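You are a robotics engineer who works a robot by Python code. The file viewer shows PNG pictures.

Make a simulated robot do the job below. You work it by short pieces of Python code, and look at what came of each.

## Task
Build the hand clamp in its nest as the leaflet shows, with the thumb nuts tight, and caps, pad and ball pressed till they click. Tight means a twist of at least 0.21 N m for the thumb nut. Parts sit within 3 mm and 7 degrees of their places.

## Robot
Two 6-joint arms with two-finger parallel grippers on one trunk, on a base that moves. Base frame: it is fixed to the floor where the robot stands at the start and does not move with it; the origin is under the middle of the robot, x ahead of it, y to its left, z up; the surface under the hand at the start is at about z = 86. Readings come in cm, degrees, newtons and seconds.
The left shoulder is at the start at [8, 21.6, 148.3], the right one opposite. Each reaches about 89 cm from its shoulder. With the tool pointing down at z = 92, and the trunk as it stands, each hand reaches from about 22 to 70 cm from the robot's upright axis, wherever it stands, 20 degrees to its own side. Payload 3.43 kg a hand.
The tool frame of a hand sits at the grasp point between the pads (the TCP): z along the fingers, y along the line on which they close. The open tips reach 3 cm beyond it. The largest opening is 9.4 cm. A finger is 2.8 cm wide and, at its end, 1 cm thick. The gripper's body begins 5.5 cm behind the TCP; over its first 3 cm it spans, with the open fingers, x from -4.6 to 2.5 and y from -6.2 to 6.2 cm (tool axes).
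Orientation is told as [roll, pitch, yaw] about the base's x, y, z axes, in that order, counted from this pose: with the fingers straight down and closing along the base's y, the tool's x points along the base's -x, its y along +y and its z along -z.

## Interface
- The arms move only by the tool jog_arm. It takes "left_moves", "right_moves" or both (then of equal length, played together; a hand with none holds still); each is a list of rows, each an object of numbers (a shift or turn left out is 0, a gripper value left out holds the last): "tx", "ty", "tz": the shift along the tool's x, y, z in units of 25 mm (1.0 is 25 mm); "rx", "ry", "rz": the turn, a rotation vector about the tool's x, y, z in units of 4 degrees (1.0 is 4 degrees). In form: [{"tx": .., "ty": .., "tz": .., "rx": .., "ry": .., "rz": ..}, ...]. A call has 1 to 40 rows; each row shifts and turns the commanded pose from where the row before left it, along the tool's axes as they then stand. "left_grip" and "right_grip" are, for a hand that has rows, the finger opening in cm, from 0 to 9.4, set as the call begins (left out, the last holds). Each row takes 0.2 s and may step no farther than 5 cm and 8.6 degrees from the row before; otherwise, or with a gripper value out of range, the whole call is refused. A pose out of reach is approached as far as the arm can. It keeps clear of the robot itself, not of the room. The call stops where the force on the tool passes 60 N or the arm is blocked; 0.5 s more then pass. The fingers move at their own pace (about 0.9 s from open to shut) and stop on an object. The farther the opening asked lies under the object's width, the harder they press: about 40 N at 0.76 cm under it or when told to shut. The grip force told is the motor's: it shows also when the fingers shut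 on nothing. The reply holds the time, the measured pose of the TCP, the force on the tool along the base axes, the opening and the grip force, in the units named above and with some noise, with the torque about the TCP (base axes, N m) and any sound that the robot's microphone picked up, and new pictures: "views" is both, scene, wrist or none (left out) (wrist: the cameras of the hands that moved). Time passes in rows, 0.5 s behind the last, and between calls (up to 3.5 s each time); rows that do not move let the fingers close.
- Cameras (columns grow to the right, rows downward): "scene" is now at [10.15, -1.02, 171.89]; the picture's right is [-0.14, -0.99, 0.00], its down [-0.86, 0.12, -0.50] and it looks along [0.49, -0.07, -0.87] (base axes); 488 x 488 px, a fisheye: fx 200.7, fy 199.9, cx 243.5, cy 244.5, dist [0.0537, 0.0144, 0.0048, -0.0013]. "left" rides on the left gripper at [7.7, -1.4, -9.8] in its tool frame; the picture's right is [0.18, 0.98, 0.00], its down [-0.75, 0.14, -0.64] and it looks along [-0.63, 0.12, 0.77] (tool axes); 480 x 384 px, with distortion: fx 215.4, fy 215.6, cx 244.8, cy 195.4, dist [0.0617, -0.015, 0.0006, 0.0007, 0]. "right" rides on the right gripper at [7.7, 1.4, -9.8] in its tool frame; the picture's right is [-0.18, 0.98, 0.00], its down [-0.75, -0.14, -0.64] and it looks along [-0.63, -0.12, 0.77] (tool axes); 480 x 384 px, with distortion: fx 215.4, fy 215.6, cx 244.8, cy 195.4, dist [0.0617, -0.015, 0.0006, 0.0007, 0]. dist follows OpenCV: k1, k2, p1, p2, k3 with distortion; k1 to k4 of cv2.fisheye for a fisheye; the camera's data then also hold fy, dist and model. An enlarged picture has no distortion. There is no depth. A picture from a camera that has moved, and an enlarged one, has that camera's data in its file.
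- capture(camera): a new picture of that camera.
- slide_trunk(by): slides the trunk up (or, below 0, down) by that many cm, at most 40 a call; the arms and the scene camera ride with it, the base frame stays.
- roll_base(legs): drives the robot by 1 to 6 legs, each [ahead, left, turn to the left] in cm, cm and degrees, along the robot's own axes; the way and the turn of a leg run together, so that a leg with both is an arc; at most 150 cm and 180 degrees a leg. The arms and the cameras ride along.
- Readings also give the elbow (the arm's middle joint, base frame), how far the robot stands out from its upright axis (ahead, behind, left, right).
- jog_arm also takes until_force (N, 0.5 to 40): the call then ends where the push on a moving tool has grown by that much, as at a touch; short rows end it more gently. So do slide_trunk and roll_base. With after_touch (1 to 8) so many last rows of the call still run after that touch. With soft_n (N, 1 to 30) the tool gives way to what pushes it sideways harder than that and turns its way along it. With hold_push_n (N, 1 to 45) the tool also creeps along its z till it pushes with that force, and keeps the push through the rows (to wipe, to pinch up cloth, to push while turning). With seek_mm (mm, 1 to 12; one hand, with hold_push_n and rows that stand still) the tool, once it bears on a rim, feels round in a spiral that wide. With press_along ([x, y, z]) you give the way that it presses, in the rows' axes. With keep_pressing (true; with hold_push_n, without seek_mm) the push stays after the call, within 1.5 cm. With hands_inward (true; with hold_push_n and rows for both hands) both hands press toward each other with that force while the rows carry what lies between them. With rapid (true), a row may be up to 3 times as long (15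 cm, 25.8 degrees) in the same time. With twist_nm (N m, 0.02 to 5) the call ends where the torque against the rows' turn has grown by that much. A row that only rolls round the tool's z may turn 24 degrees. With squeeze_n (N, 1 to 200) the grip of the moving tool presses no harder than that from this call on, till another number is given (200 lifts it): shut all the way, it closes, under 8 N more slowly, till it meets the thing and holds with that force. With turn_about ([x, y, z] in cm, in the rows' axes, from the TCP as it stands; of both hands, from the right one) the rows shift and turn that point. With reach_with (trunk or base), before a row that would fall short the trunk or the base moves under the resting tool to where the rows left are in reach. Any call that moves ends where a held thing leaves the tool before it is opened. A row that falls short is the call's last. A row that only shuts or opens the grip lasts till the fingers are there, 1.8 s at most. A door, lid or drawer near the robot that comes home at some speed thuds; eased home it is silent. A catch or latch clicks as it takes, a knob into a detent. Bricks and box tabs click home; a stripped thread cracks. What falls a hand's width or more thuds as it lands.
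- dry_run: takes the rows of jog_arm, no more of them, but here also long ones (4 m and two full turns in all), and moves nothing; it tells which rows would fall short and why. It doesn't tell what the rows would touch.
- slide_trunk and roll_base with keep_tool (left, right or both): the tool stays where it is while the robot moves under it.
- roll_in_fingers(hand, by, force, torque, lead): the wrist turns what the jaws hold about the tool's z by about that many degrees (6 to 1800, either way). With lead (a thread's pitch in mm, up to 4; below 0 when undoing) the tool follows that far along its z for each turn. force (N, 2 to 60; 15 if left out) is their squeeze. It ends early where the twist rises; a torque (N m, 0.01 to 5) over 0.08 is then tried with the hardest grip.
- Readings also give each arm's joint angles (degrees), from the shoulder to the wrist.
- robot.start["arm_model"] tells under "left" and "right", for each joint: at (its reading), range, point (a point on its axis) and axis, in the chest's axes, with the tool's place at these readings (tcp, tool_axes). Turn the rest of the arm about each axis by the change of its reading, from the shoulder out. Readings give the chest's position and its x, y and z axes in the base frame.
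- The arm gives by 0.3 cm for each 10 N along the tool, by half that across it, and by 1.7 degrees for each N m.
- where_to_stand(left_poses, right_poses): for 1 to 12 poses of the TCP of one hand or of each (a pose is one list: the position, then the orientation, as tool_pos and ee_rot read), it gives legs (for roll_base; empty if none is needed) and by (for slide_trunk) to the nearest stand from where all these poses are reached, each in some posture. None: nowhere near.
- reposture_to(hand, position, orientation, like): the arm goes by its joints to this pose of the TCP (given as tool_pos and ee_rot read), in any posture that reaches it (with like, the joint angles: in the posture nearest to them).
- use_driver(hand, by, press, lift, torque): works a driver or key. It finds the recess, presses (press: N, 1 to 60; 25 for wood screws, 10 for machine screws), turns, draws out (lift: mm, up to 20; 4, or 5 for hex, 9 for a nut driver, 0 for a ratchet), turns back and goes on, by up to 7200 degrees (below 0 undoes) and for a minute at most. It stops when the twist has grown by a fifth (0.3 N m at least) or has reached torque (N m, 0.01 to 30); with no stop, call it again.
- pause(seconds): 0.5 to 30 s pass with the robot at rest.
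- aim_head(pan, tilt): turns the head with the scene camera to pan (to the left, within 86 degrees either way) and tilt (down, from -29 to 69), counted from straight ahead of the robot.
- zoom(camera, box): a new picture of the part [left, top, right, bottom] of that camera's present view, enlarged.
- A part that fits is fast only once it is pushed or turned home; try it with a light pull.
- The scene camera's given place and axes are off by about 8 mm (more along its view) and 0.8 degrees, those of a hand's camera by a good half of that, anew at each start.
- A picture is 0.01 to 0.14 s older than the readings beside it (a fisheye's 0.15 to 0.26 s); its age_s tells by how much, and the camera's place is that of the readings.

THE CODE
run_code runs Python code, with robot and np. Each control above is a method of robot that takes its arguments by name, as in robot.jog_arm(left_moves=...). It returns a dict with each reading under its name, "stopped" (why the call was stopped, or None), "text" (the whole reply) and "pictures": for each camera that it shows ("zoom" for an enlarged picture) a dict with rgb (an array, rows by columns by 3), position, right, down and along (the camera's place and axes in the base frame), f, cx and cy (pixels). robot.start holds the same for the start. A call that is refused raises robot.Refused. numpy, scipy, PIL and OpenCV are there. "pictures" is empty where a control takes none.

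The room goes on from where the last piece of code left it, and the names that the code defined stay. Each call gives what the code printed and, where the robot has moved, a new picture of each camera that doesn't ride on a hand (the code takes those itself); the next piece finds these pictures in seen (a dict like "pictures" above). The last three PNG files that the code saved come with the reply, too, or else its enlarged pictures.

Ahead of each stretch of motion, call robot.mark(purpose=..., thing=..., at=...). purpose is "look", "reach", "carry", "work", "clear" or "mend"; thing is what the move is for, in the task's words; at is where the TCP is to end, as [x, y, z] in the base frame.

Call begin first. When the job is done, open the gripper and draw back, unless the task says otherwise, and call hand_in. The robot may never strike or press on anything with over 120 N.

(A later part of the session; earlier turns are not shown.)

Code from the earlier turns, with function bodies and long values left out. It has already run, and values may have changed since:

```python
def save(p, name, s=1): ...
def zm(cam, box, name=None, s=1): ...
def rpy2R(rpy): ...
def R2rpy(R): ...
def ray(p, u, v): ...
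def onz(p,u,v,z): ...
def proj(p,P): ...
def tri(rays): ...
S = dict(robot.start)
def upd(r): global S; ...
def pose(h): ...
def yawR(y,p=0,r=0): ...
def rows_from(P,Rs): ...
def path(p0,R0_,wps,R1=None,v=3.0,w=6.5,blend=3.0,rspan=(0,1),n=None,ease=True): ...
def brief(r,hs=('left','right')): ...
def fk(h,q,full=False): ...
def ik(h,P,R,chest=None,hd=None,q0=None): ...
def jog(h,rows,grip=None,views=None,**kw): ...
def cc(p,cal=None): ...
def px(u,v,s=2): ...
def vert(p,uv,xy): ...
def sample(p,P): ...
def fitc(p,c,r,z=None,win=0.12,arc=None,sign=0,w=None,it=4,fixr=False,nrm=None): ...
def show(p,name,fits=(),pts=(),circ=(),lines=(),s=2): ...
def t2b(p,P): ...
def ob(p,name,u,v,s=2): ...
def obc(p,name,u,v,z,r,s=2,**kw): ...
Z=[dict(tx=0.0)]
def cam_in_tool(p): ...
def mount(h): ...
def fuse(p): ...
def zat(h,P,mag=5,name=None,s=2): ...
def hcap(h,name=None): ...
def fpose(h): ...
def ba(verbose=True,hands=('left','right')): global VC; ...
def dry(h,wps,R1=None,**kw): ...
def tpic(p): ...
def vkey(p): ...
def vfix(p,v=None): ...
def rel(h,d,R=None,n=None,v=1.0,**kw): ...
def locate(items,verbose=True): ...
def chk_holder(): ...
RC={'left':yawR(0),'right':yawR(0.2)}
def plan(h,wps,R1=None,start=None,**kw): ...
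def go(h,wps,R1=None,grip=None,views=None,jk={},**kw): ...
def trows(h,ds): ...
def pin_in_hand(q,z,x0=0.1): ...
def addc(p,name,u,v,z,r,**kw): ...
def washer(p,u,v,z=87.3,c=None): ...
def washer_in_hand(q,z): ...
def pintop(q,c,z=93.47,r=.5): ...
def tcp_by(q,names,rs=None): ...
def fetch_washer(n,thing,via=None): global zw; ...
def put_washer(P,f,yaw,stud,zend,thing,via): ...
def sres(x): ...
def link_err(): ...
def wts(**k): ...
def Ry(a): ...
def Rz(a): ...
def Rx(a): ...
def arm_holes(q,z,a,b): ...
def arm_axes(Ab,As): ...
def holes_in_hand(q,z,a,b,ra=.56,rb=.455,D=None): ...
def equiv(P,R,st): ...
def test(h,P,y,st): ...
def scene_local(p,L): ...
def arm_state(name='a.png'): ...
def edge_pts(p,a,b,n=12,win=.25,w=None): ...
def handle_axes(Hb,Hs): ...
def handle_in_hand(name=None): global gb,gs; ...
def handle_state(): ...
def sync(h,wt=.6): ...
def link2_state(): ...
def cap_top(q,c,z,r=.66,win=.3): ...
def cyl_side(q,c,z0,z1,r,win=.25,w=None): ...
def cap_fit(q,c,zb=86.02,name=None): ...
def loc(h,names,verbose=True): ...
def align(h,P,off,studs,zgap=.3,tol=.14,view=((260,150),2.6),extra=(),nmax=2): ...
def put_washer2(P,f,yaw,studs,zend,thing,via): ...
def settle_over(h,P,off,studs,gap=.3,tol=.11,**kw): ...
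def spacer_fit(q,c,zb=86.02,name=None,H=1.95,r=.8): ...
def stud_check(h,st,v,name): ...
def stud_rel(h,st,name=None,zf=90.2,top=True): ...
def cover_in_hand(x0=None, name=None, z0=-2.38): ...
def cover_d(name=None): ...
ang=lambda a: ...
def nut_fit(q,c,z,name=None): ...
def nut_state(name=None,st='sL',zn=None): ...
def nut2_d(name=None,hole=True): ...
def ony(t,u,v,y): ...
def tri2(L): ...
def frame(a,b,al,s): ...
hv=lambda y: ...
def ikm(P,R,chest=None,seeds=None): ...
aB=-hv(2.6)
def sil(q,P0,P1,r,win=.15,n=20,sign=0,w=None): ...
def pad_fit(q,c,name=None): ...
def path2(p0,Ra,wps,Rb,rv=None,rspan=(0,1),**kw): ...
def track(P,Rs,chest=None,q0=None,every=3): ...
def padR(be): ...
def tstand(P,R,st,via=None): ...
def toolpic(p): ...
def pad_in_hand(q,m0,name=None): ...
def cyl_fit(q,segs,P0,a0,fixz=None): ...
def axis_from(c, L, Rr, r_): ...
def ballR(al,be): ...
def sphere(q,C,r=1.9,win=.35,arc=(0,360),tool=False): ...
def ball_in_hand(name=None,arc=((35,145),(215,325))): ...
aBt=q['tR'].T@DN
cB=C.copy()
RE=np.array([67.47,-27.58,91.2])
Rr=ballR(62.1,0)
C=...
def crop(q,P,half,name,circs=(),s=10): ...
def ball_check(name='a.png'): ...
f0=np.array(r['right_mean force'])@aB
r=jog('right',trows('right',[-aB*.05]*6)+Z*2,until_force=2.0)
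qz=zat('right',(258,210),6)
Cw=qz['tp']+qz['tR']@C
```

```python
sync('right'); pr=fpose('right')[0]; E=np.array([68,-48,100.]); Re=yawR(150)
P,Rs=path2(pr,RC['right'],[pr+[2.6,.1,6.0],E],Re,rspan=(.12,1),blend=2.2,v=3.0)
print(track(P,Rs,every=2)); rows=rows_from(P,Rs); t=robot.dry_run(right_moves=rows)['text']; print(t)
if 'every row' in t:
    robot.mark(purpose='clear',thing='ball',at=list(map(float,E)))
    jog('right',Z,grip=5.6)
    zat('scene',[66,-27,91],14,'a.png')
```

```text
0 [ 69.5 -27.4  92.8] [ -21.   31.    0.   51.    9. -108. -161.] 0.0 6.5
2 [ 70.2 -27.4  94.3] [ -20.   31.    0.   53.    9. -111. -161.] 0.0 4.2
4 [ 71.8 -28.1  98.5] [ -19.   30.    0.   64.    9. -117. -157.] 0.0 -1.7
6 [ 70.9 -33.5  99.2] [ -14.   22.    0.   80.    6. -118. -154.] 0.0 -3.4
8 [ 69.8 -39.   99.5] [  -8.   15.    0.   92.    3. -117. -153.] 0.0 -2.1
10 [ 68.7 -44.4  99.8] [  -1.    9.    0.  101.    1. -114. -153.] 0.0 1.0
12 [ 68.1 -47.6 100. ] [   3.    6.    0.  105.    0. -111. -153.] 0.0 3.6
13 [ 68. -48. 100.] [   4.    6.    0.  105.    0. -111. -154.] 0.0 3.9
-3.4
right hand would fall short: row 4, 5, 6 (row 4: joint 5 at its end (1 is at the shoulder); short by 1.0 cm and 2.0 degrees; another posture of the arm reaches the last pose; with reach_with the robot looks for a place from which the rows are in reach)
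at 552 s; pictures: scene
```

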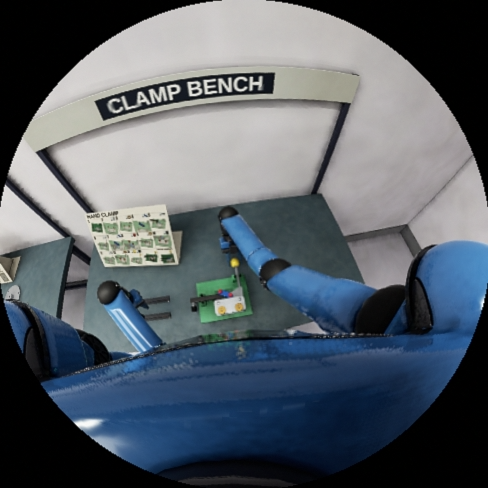

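```python
E=np.array([72,-48,98.5])
P,Rs=path2(pr,RC['right'],[pr+[5.6,.25,4.4],E],Re,rspan=(.1,.85),blend=1.8,v=2.8)
print(track(P,Rs,every=2)); rows=rows_from(P,Rs); t=robot.dry_run(right_moves=rows)['text']; print(t)
# least gap between the open fingers and the ball along the way
F=np.array([[x,y,z] for x in np.linspace(-1.4,1.4,8) for y in (-3.8,-2.8,2.8,3.8) for z in np.linspace(-4,3,15)]); Cb=np.array([68.2,-27.5,91.2])
print([round(float(np.linalg.norm(p_+F@R_.T-Cb,axis=1).min()-2),2) for p_,R_ in zip(P,Rs)])
if 'every row' in t:
    robot.mark(purpose='clear',thing='ball',at=list(map(float,E)))
    jog('right',Z,grip=5.6)
    r=jog('right',rows); RC['right']=Re
    pf=zat('scene',[58,-20,91],6,'a.png'); zat('scene',[66,-27,91],14,'b.png'); zat('scene',[51,-13,91],14,'c.png')
```

```text
0 [ 69.5 -27.4  92.8] [ -21.   31.    0.   51.    9. -108. -161.] 0.0 6.5
2 [ 70.6 -27.4  93.7] [ -20.   33.    0.   49.    9. -109. -162.] 0.0 6.3
4 [ 74.  -27.3  96.4] [ -19.   36.    0.   50.    8. -108. -157.] 0.0 6.5
6 [ 74.4 -31.8  97.5] [ -15.   28.    0.   67.    6. -111. -153.] 0.0 4.0
8 [ 73.6 -37.1  97.8] [ -10.   20.    0.   81.    3. -110. -150.] 0.0 4.7
10 [ 72.8 -42.3  98.1] [  -4.   14.    0.   91.    1. -107. -148.] 0.0 7.7
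12 [ 72.2 -46.6  98.4] [   1.   12.    0.   95.    0. -106. -151.] 0.0 8.6
14 [ 72.  -48.   98.5] [   3.   11.    0.   95.    0. -107. -153.] 0.0 8.3
4.0
every row is in reach
[0.8, 0.8, 0.82, 1.43, 3.1, 4.0, 3.98, 4.69, 6.21, 8.23, 10.52, 12.76, 14.34, 15.31, 15.64]
right [69.55, -27.42, 92.95] [-0.2, -27.7, -177.1] F [0.4, -0.5, 0.0] T [0.0, 0.04, -0.02] w 5.6 g 0.0
t 552.4 stopped: None ["right joints allow a turn about the tool's z of: [330.0, -10.0]"]
right [72.12, -48.12, 98.78] [0.0, 0.0, 150.1] F [0.9, -0.5, -0.5] T [0.0, 0.02, -0.02] w 5.6 g 0.1
t 555.5 stopped: None ["right joints allow a turn about the tool's z of: [320.0, -10.0]"]
at 556 s; pictures: scene, a.png, b.png, c.png
```

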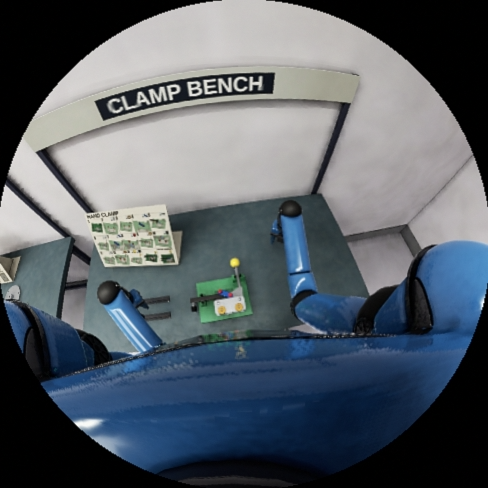

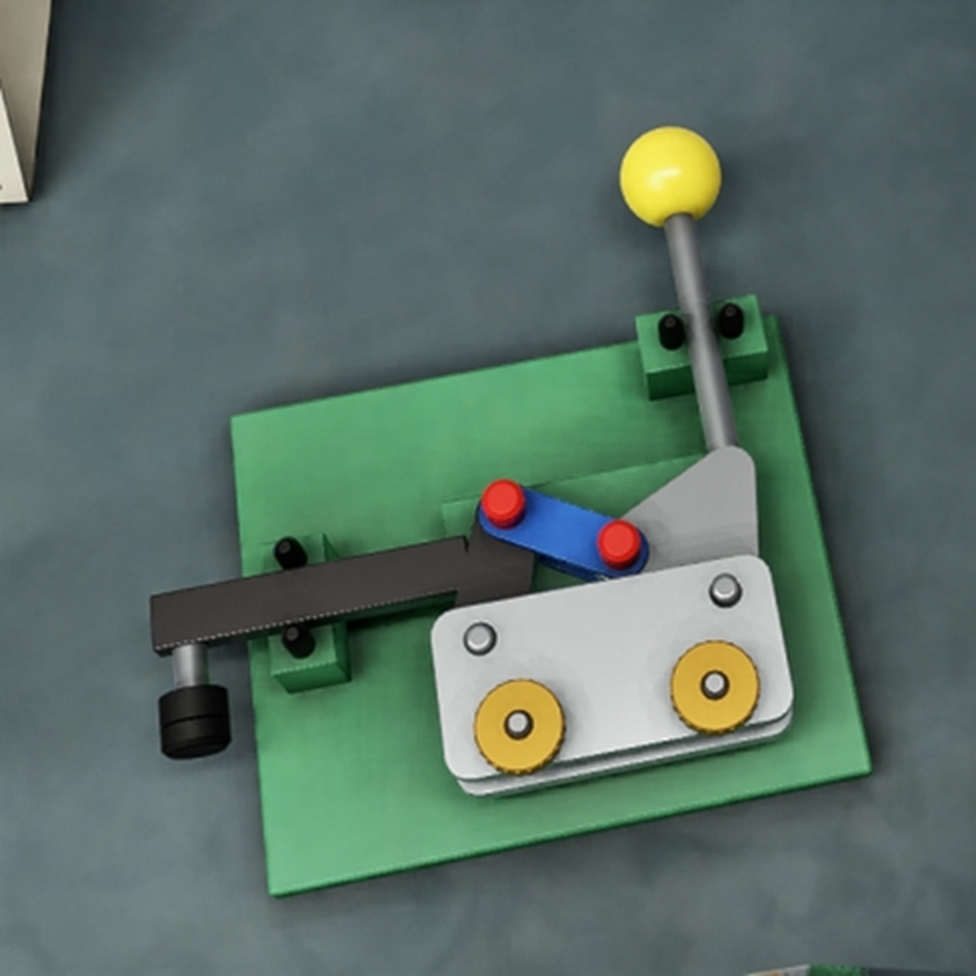

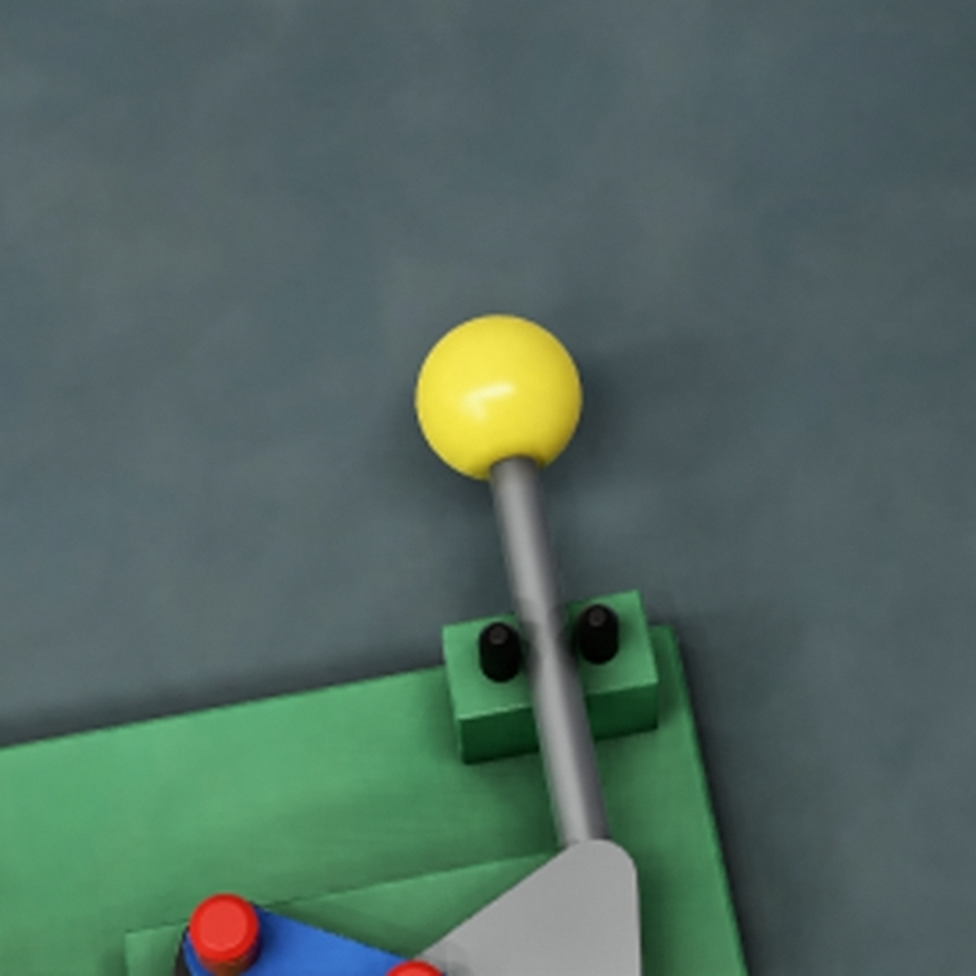

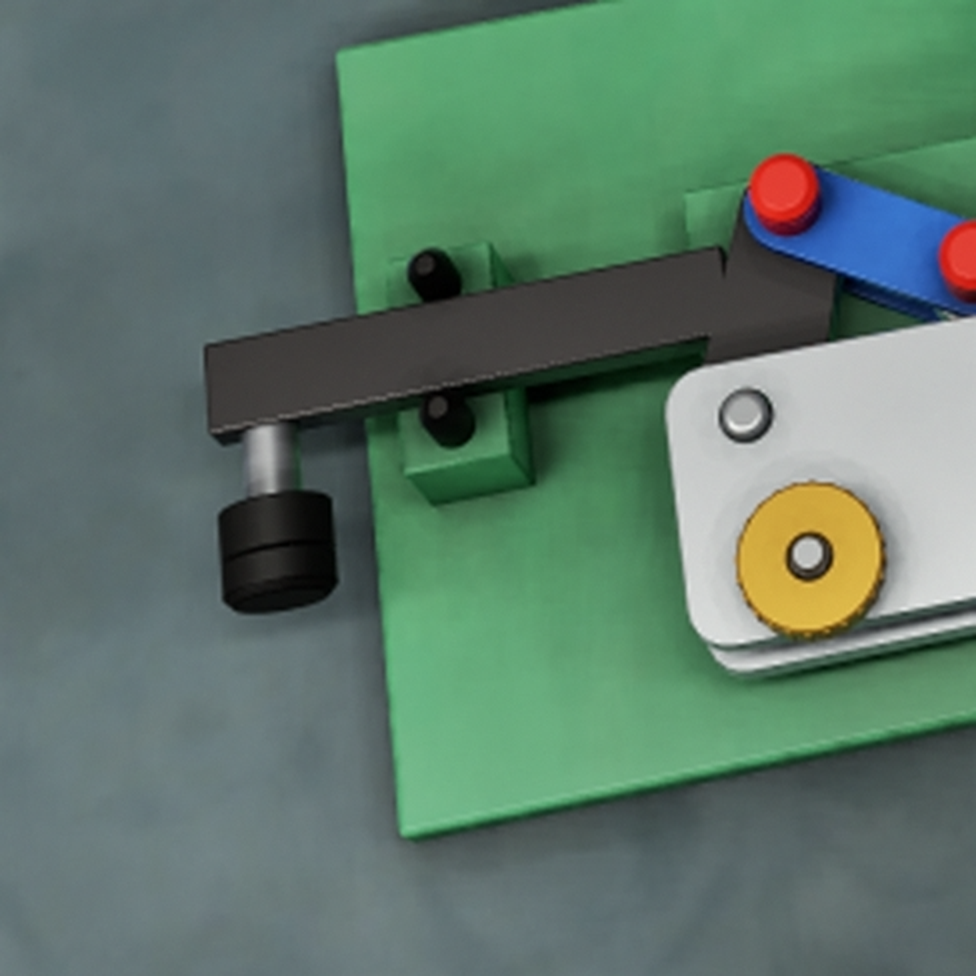

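```python
zat('scene',(152,252),9,'a.png'); zat('scene',(225,272),1.6,'b.png')
p=hcap('right'); uv=proj(cc(p),np.array([52,-23,92.]))[0]; print(uv)
if 0<uv[0]<480 and 0<uv[1]<384: zat('right',np.array([52,-23,92.]),3,'c.png')
else: save(p,'c.png',2)
print(S['left_tool_pos'],S['left_width'],S['right_tool_pos'],S['right_width'])
```

```text
[209.19 310.23]
[50.38, 11.86, 99.32] 3.23 [72.12, -48.12, 98.78] 5.6
at 556 s; pictures: a.png, b.png, c.png
```

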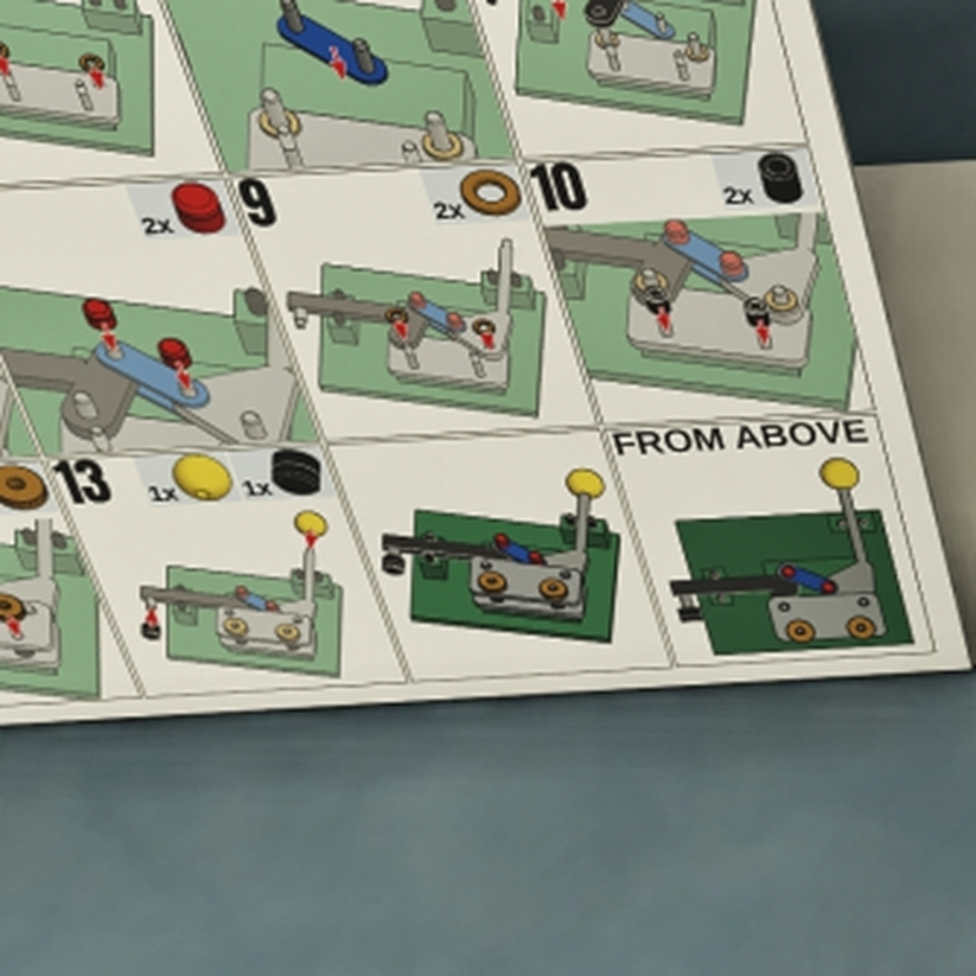

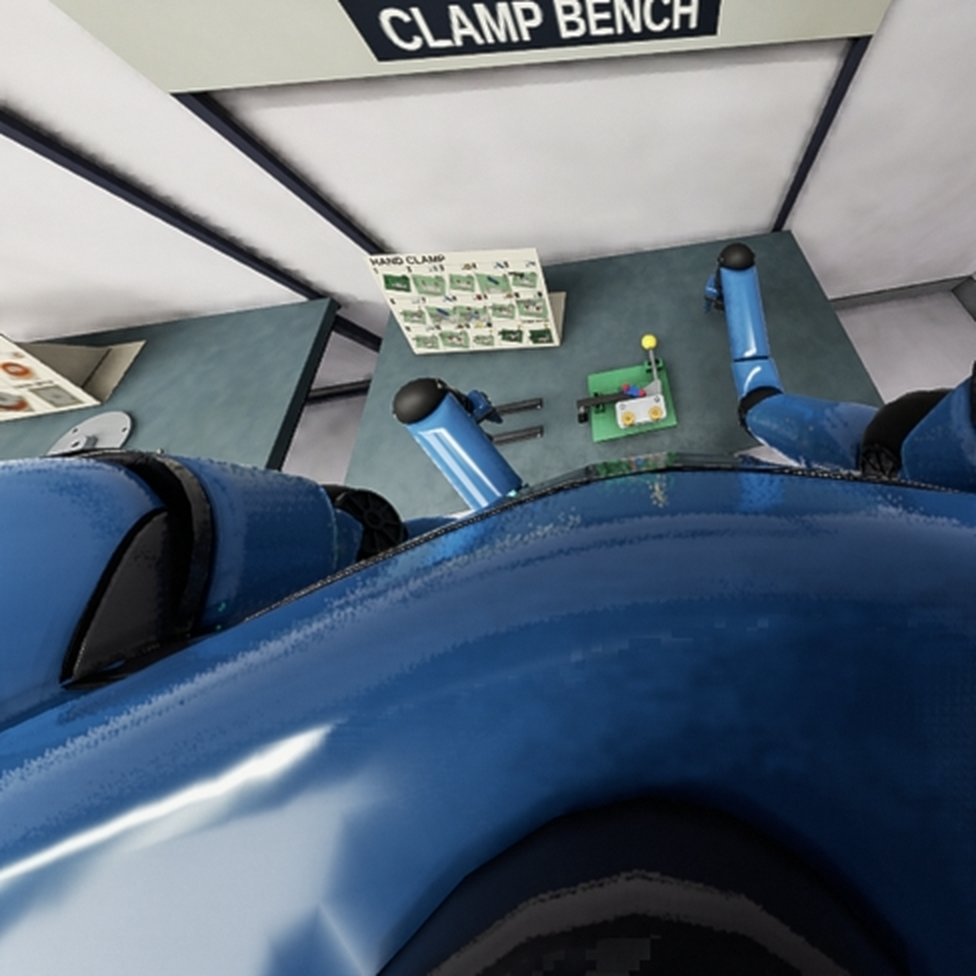

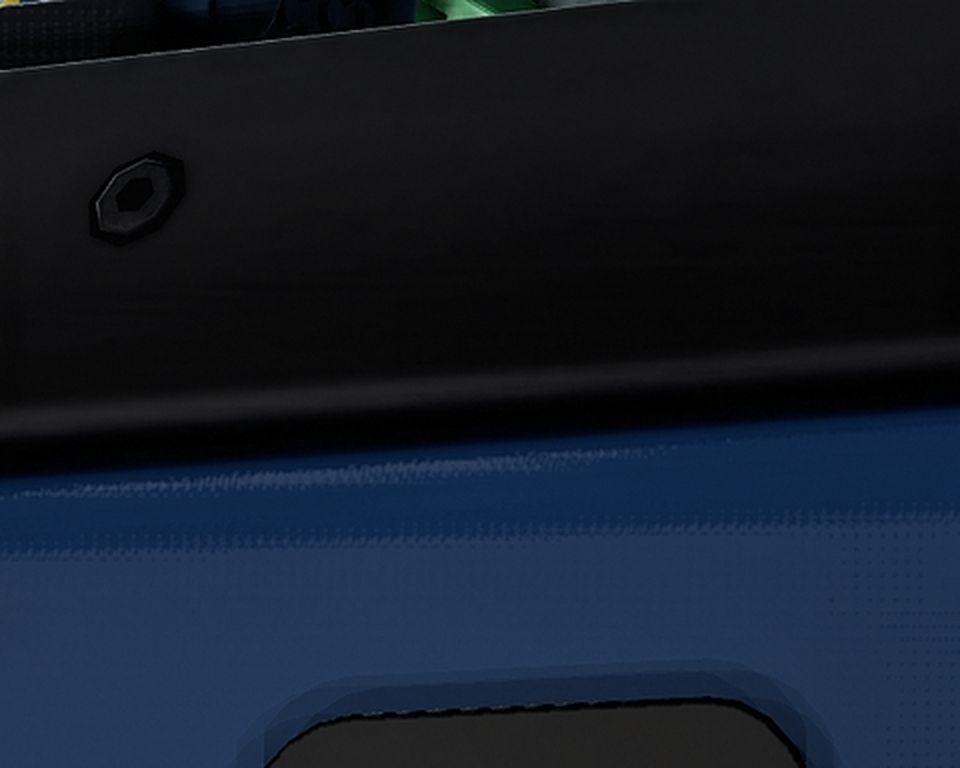

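Request:
hand_in()

```text
Handed in.
```

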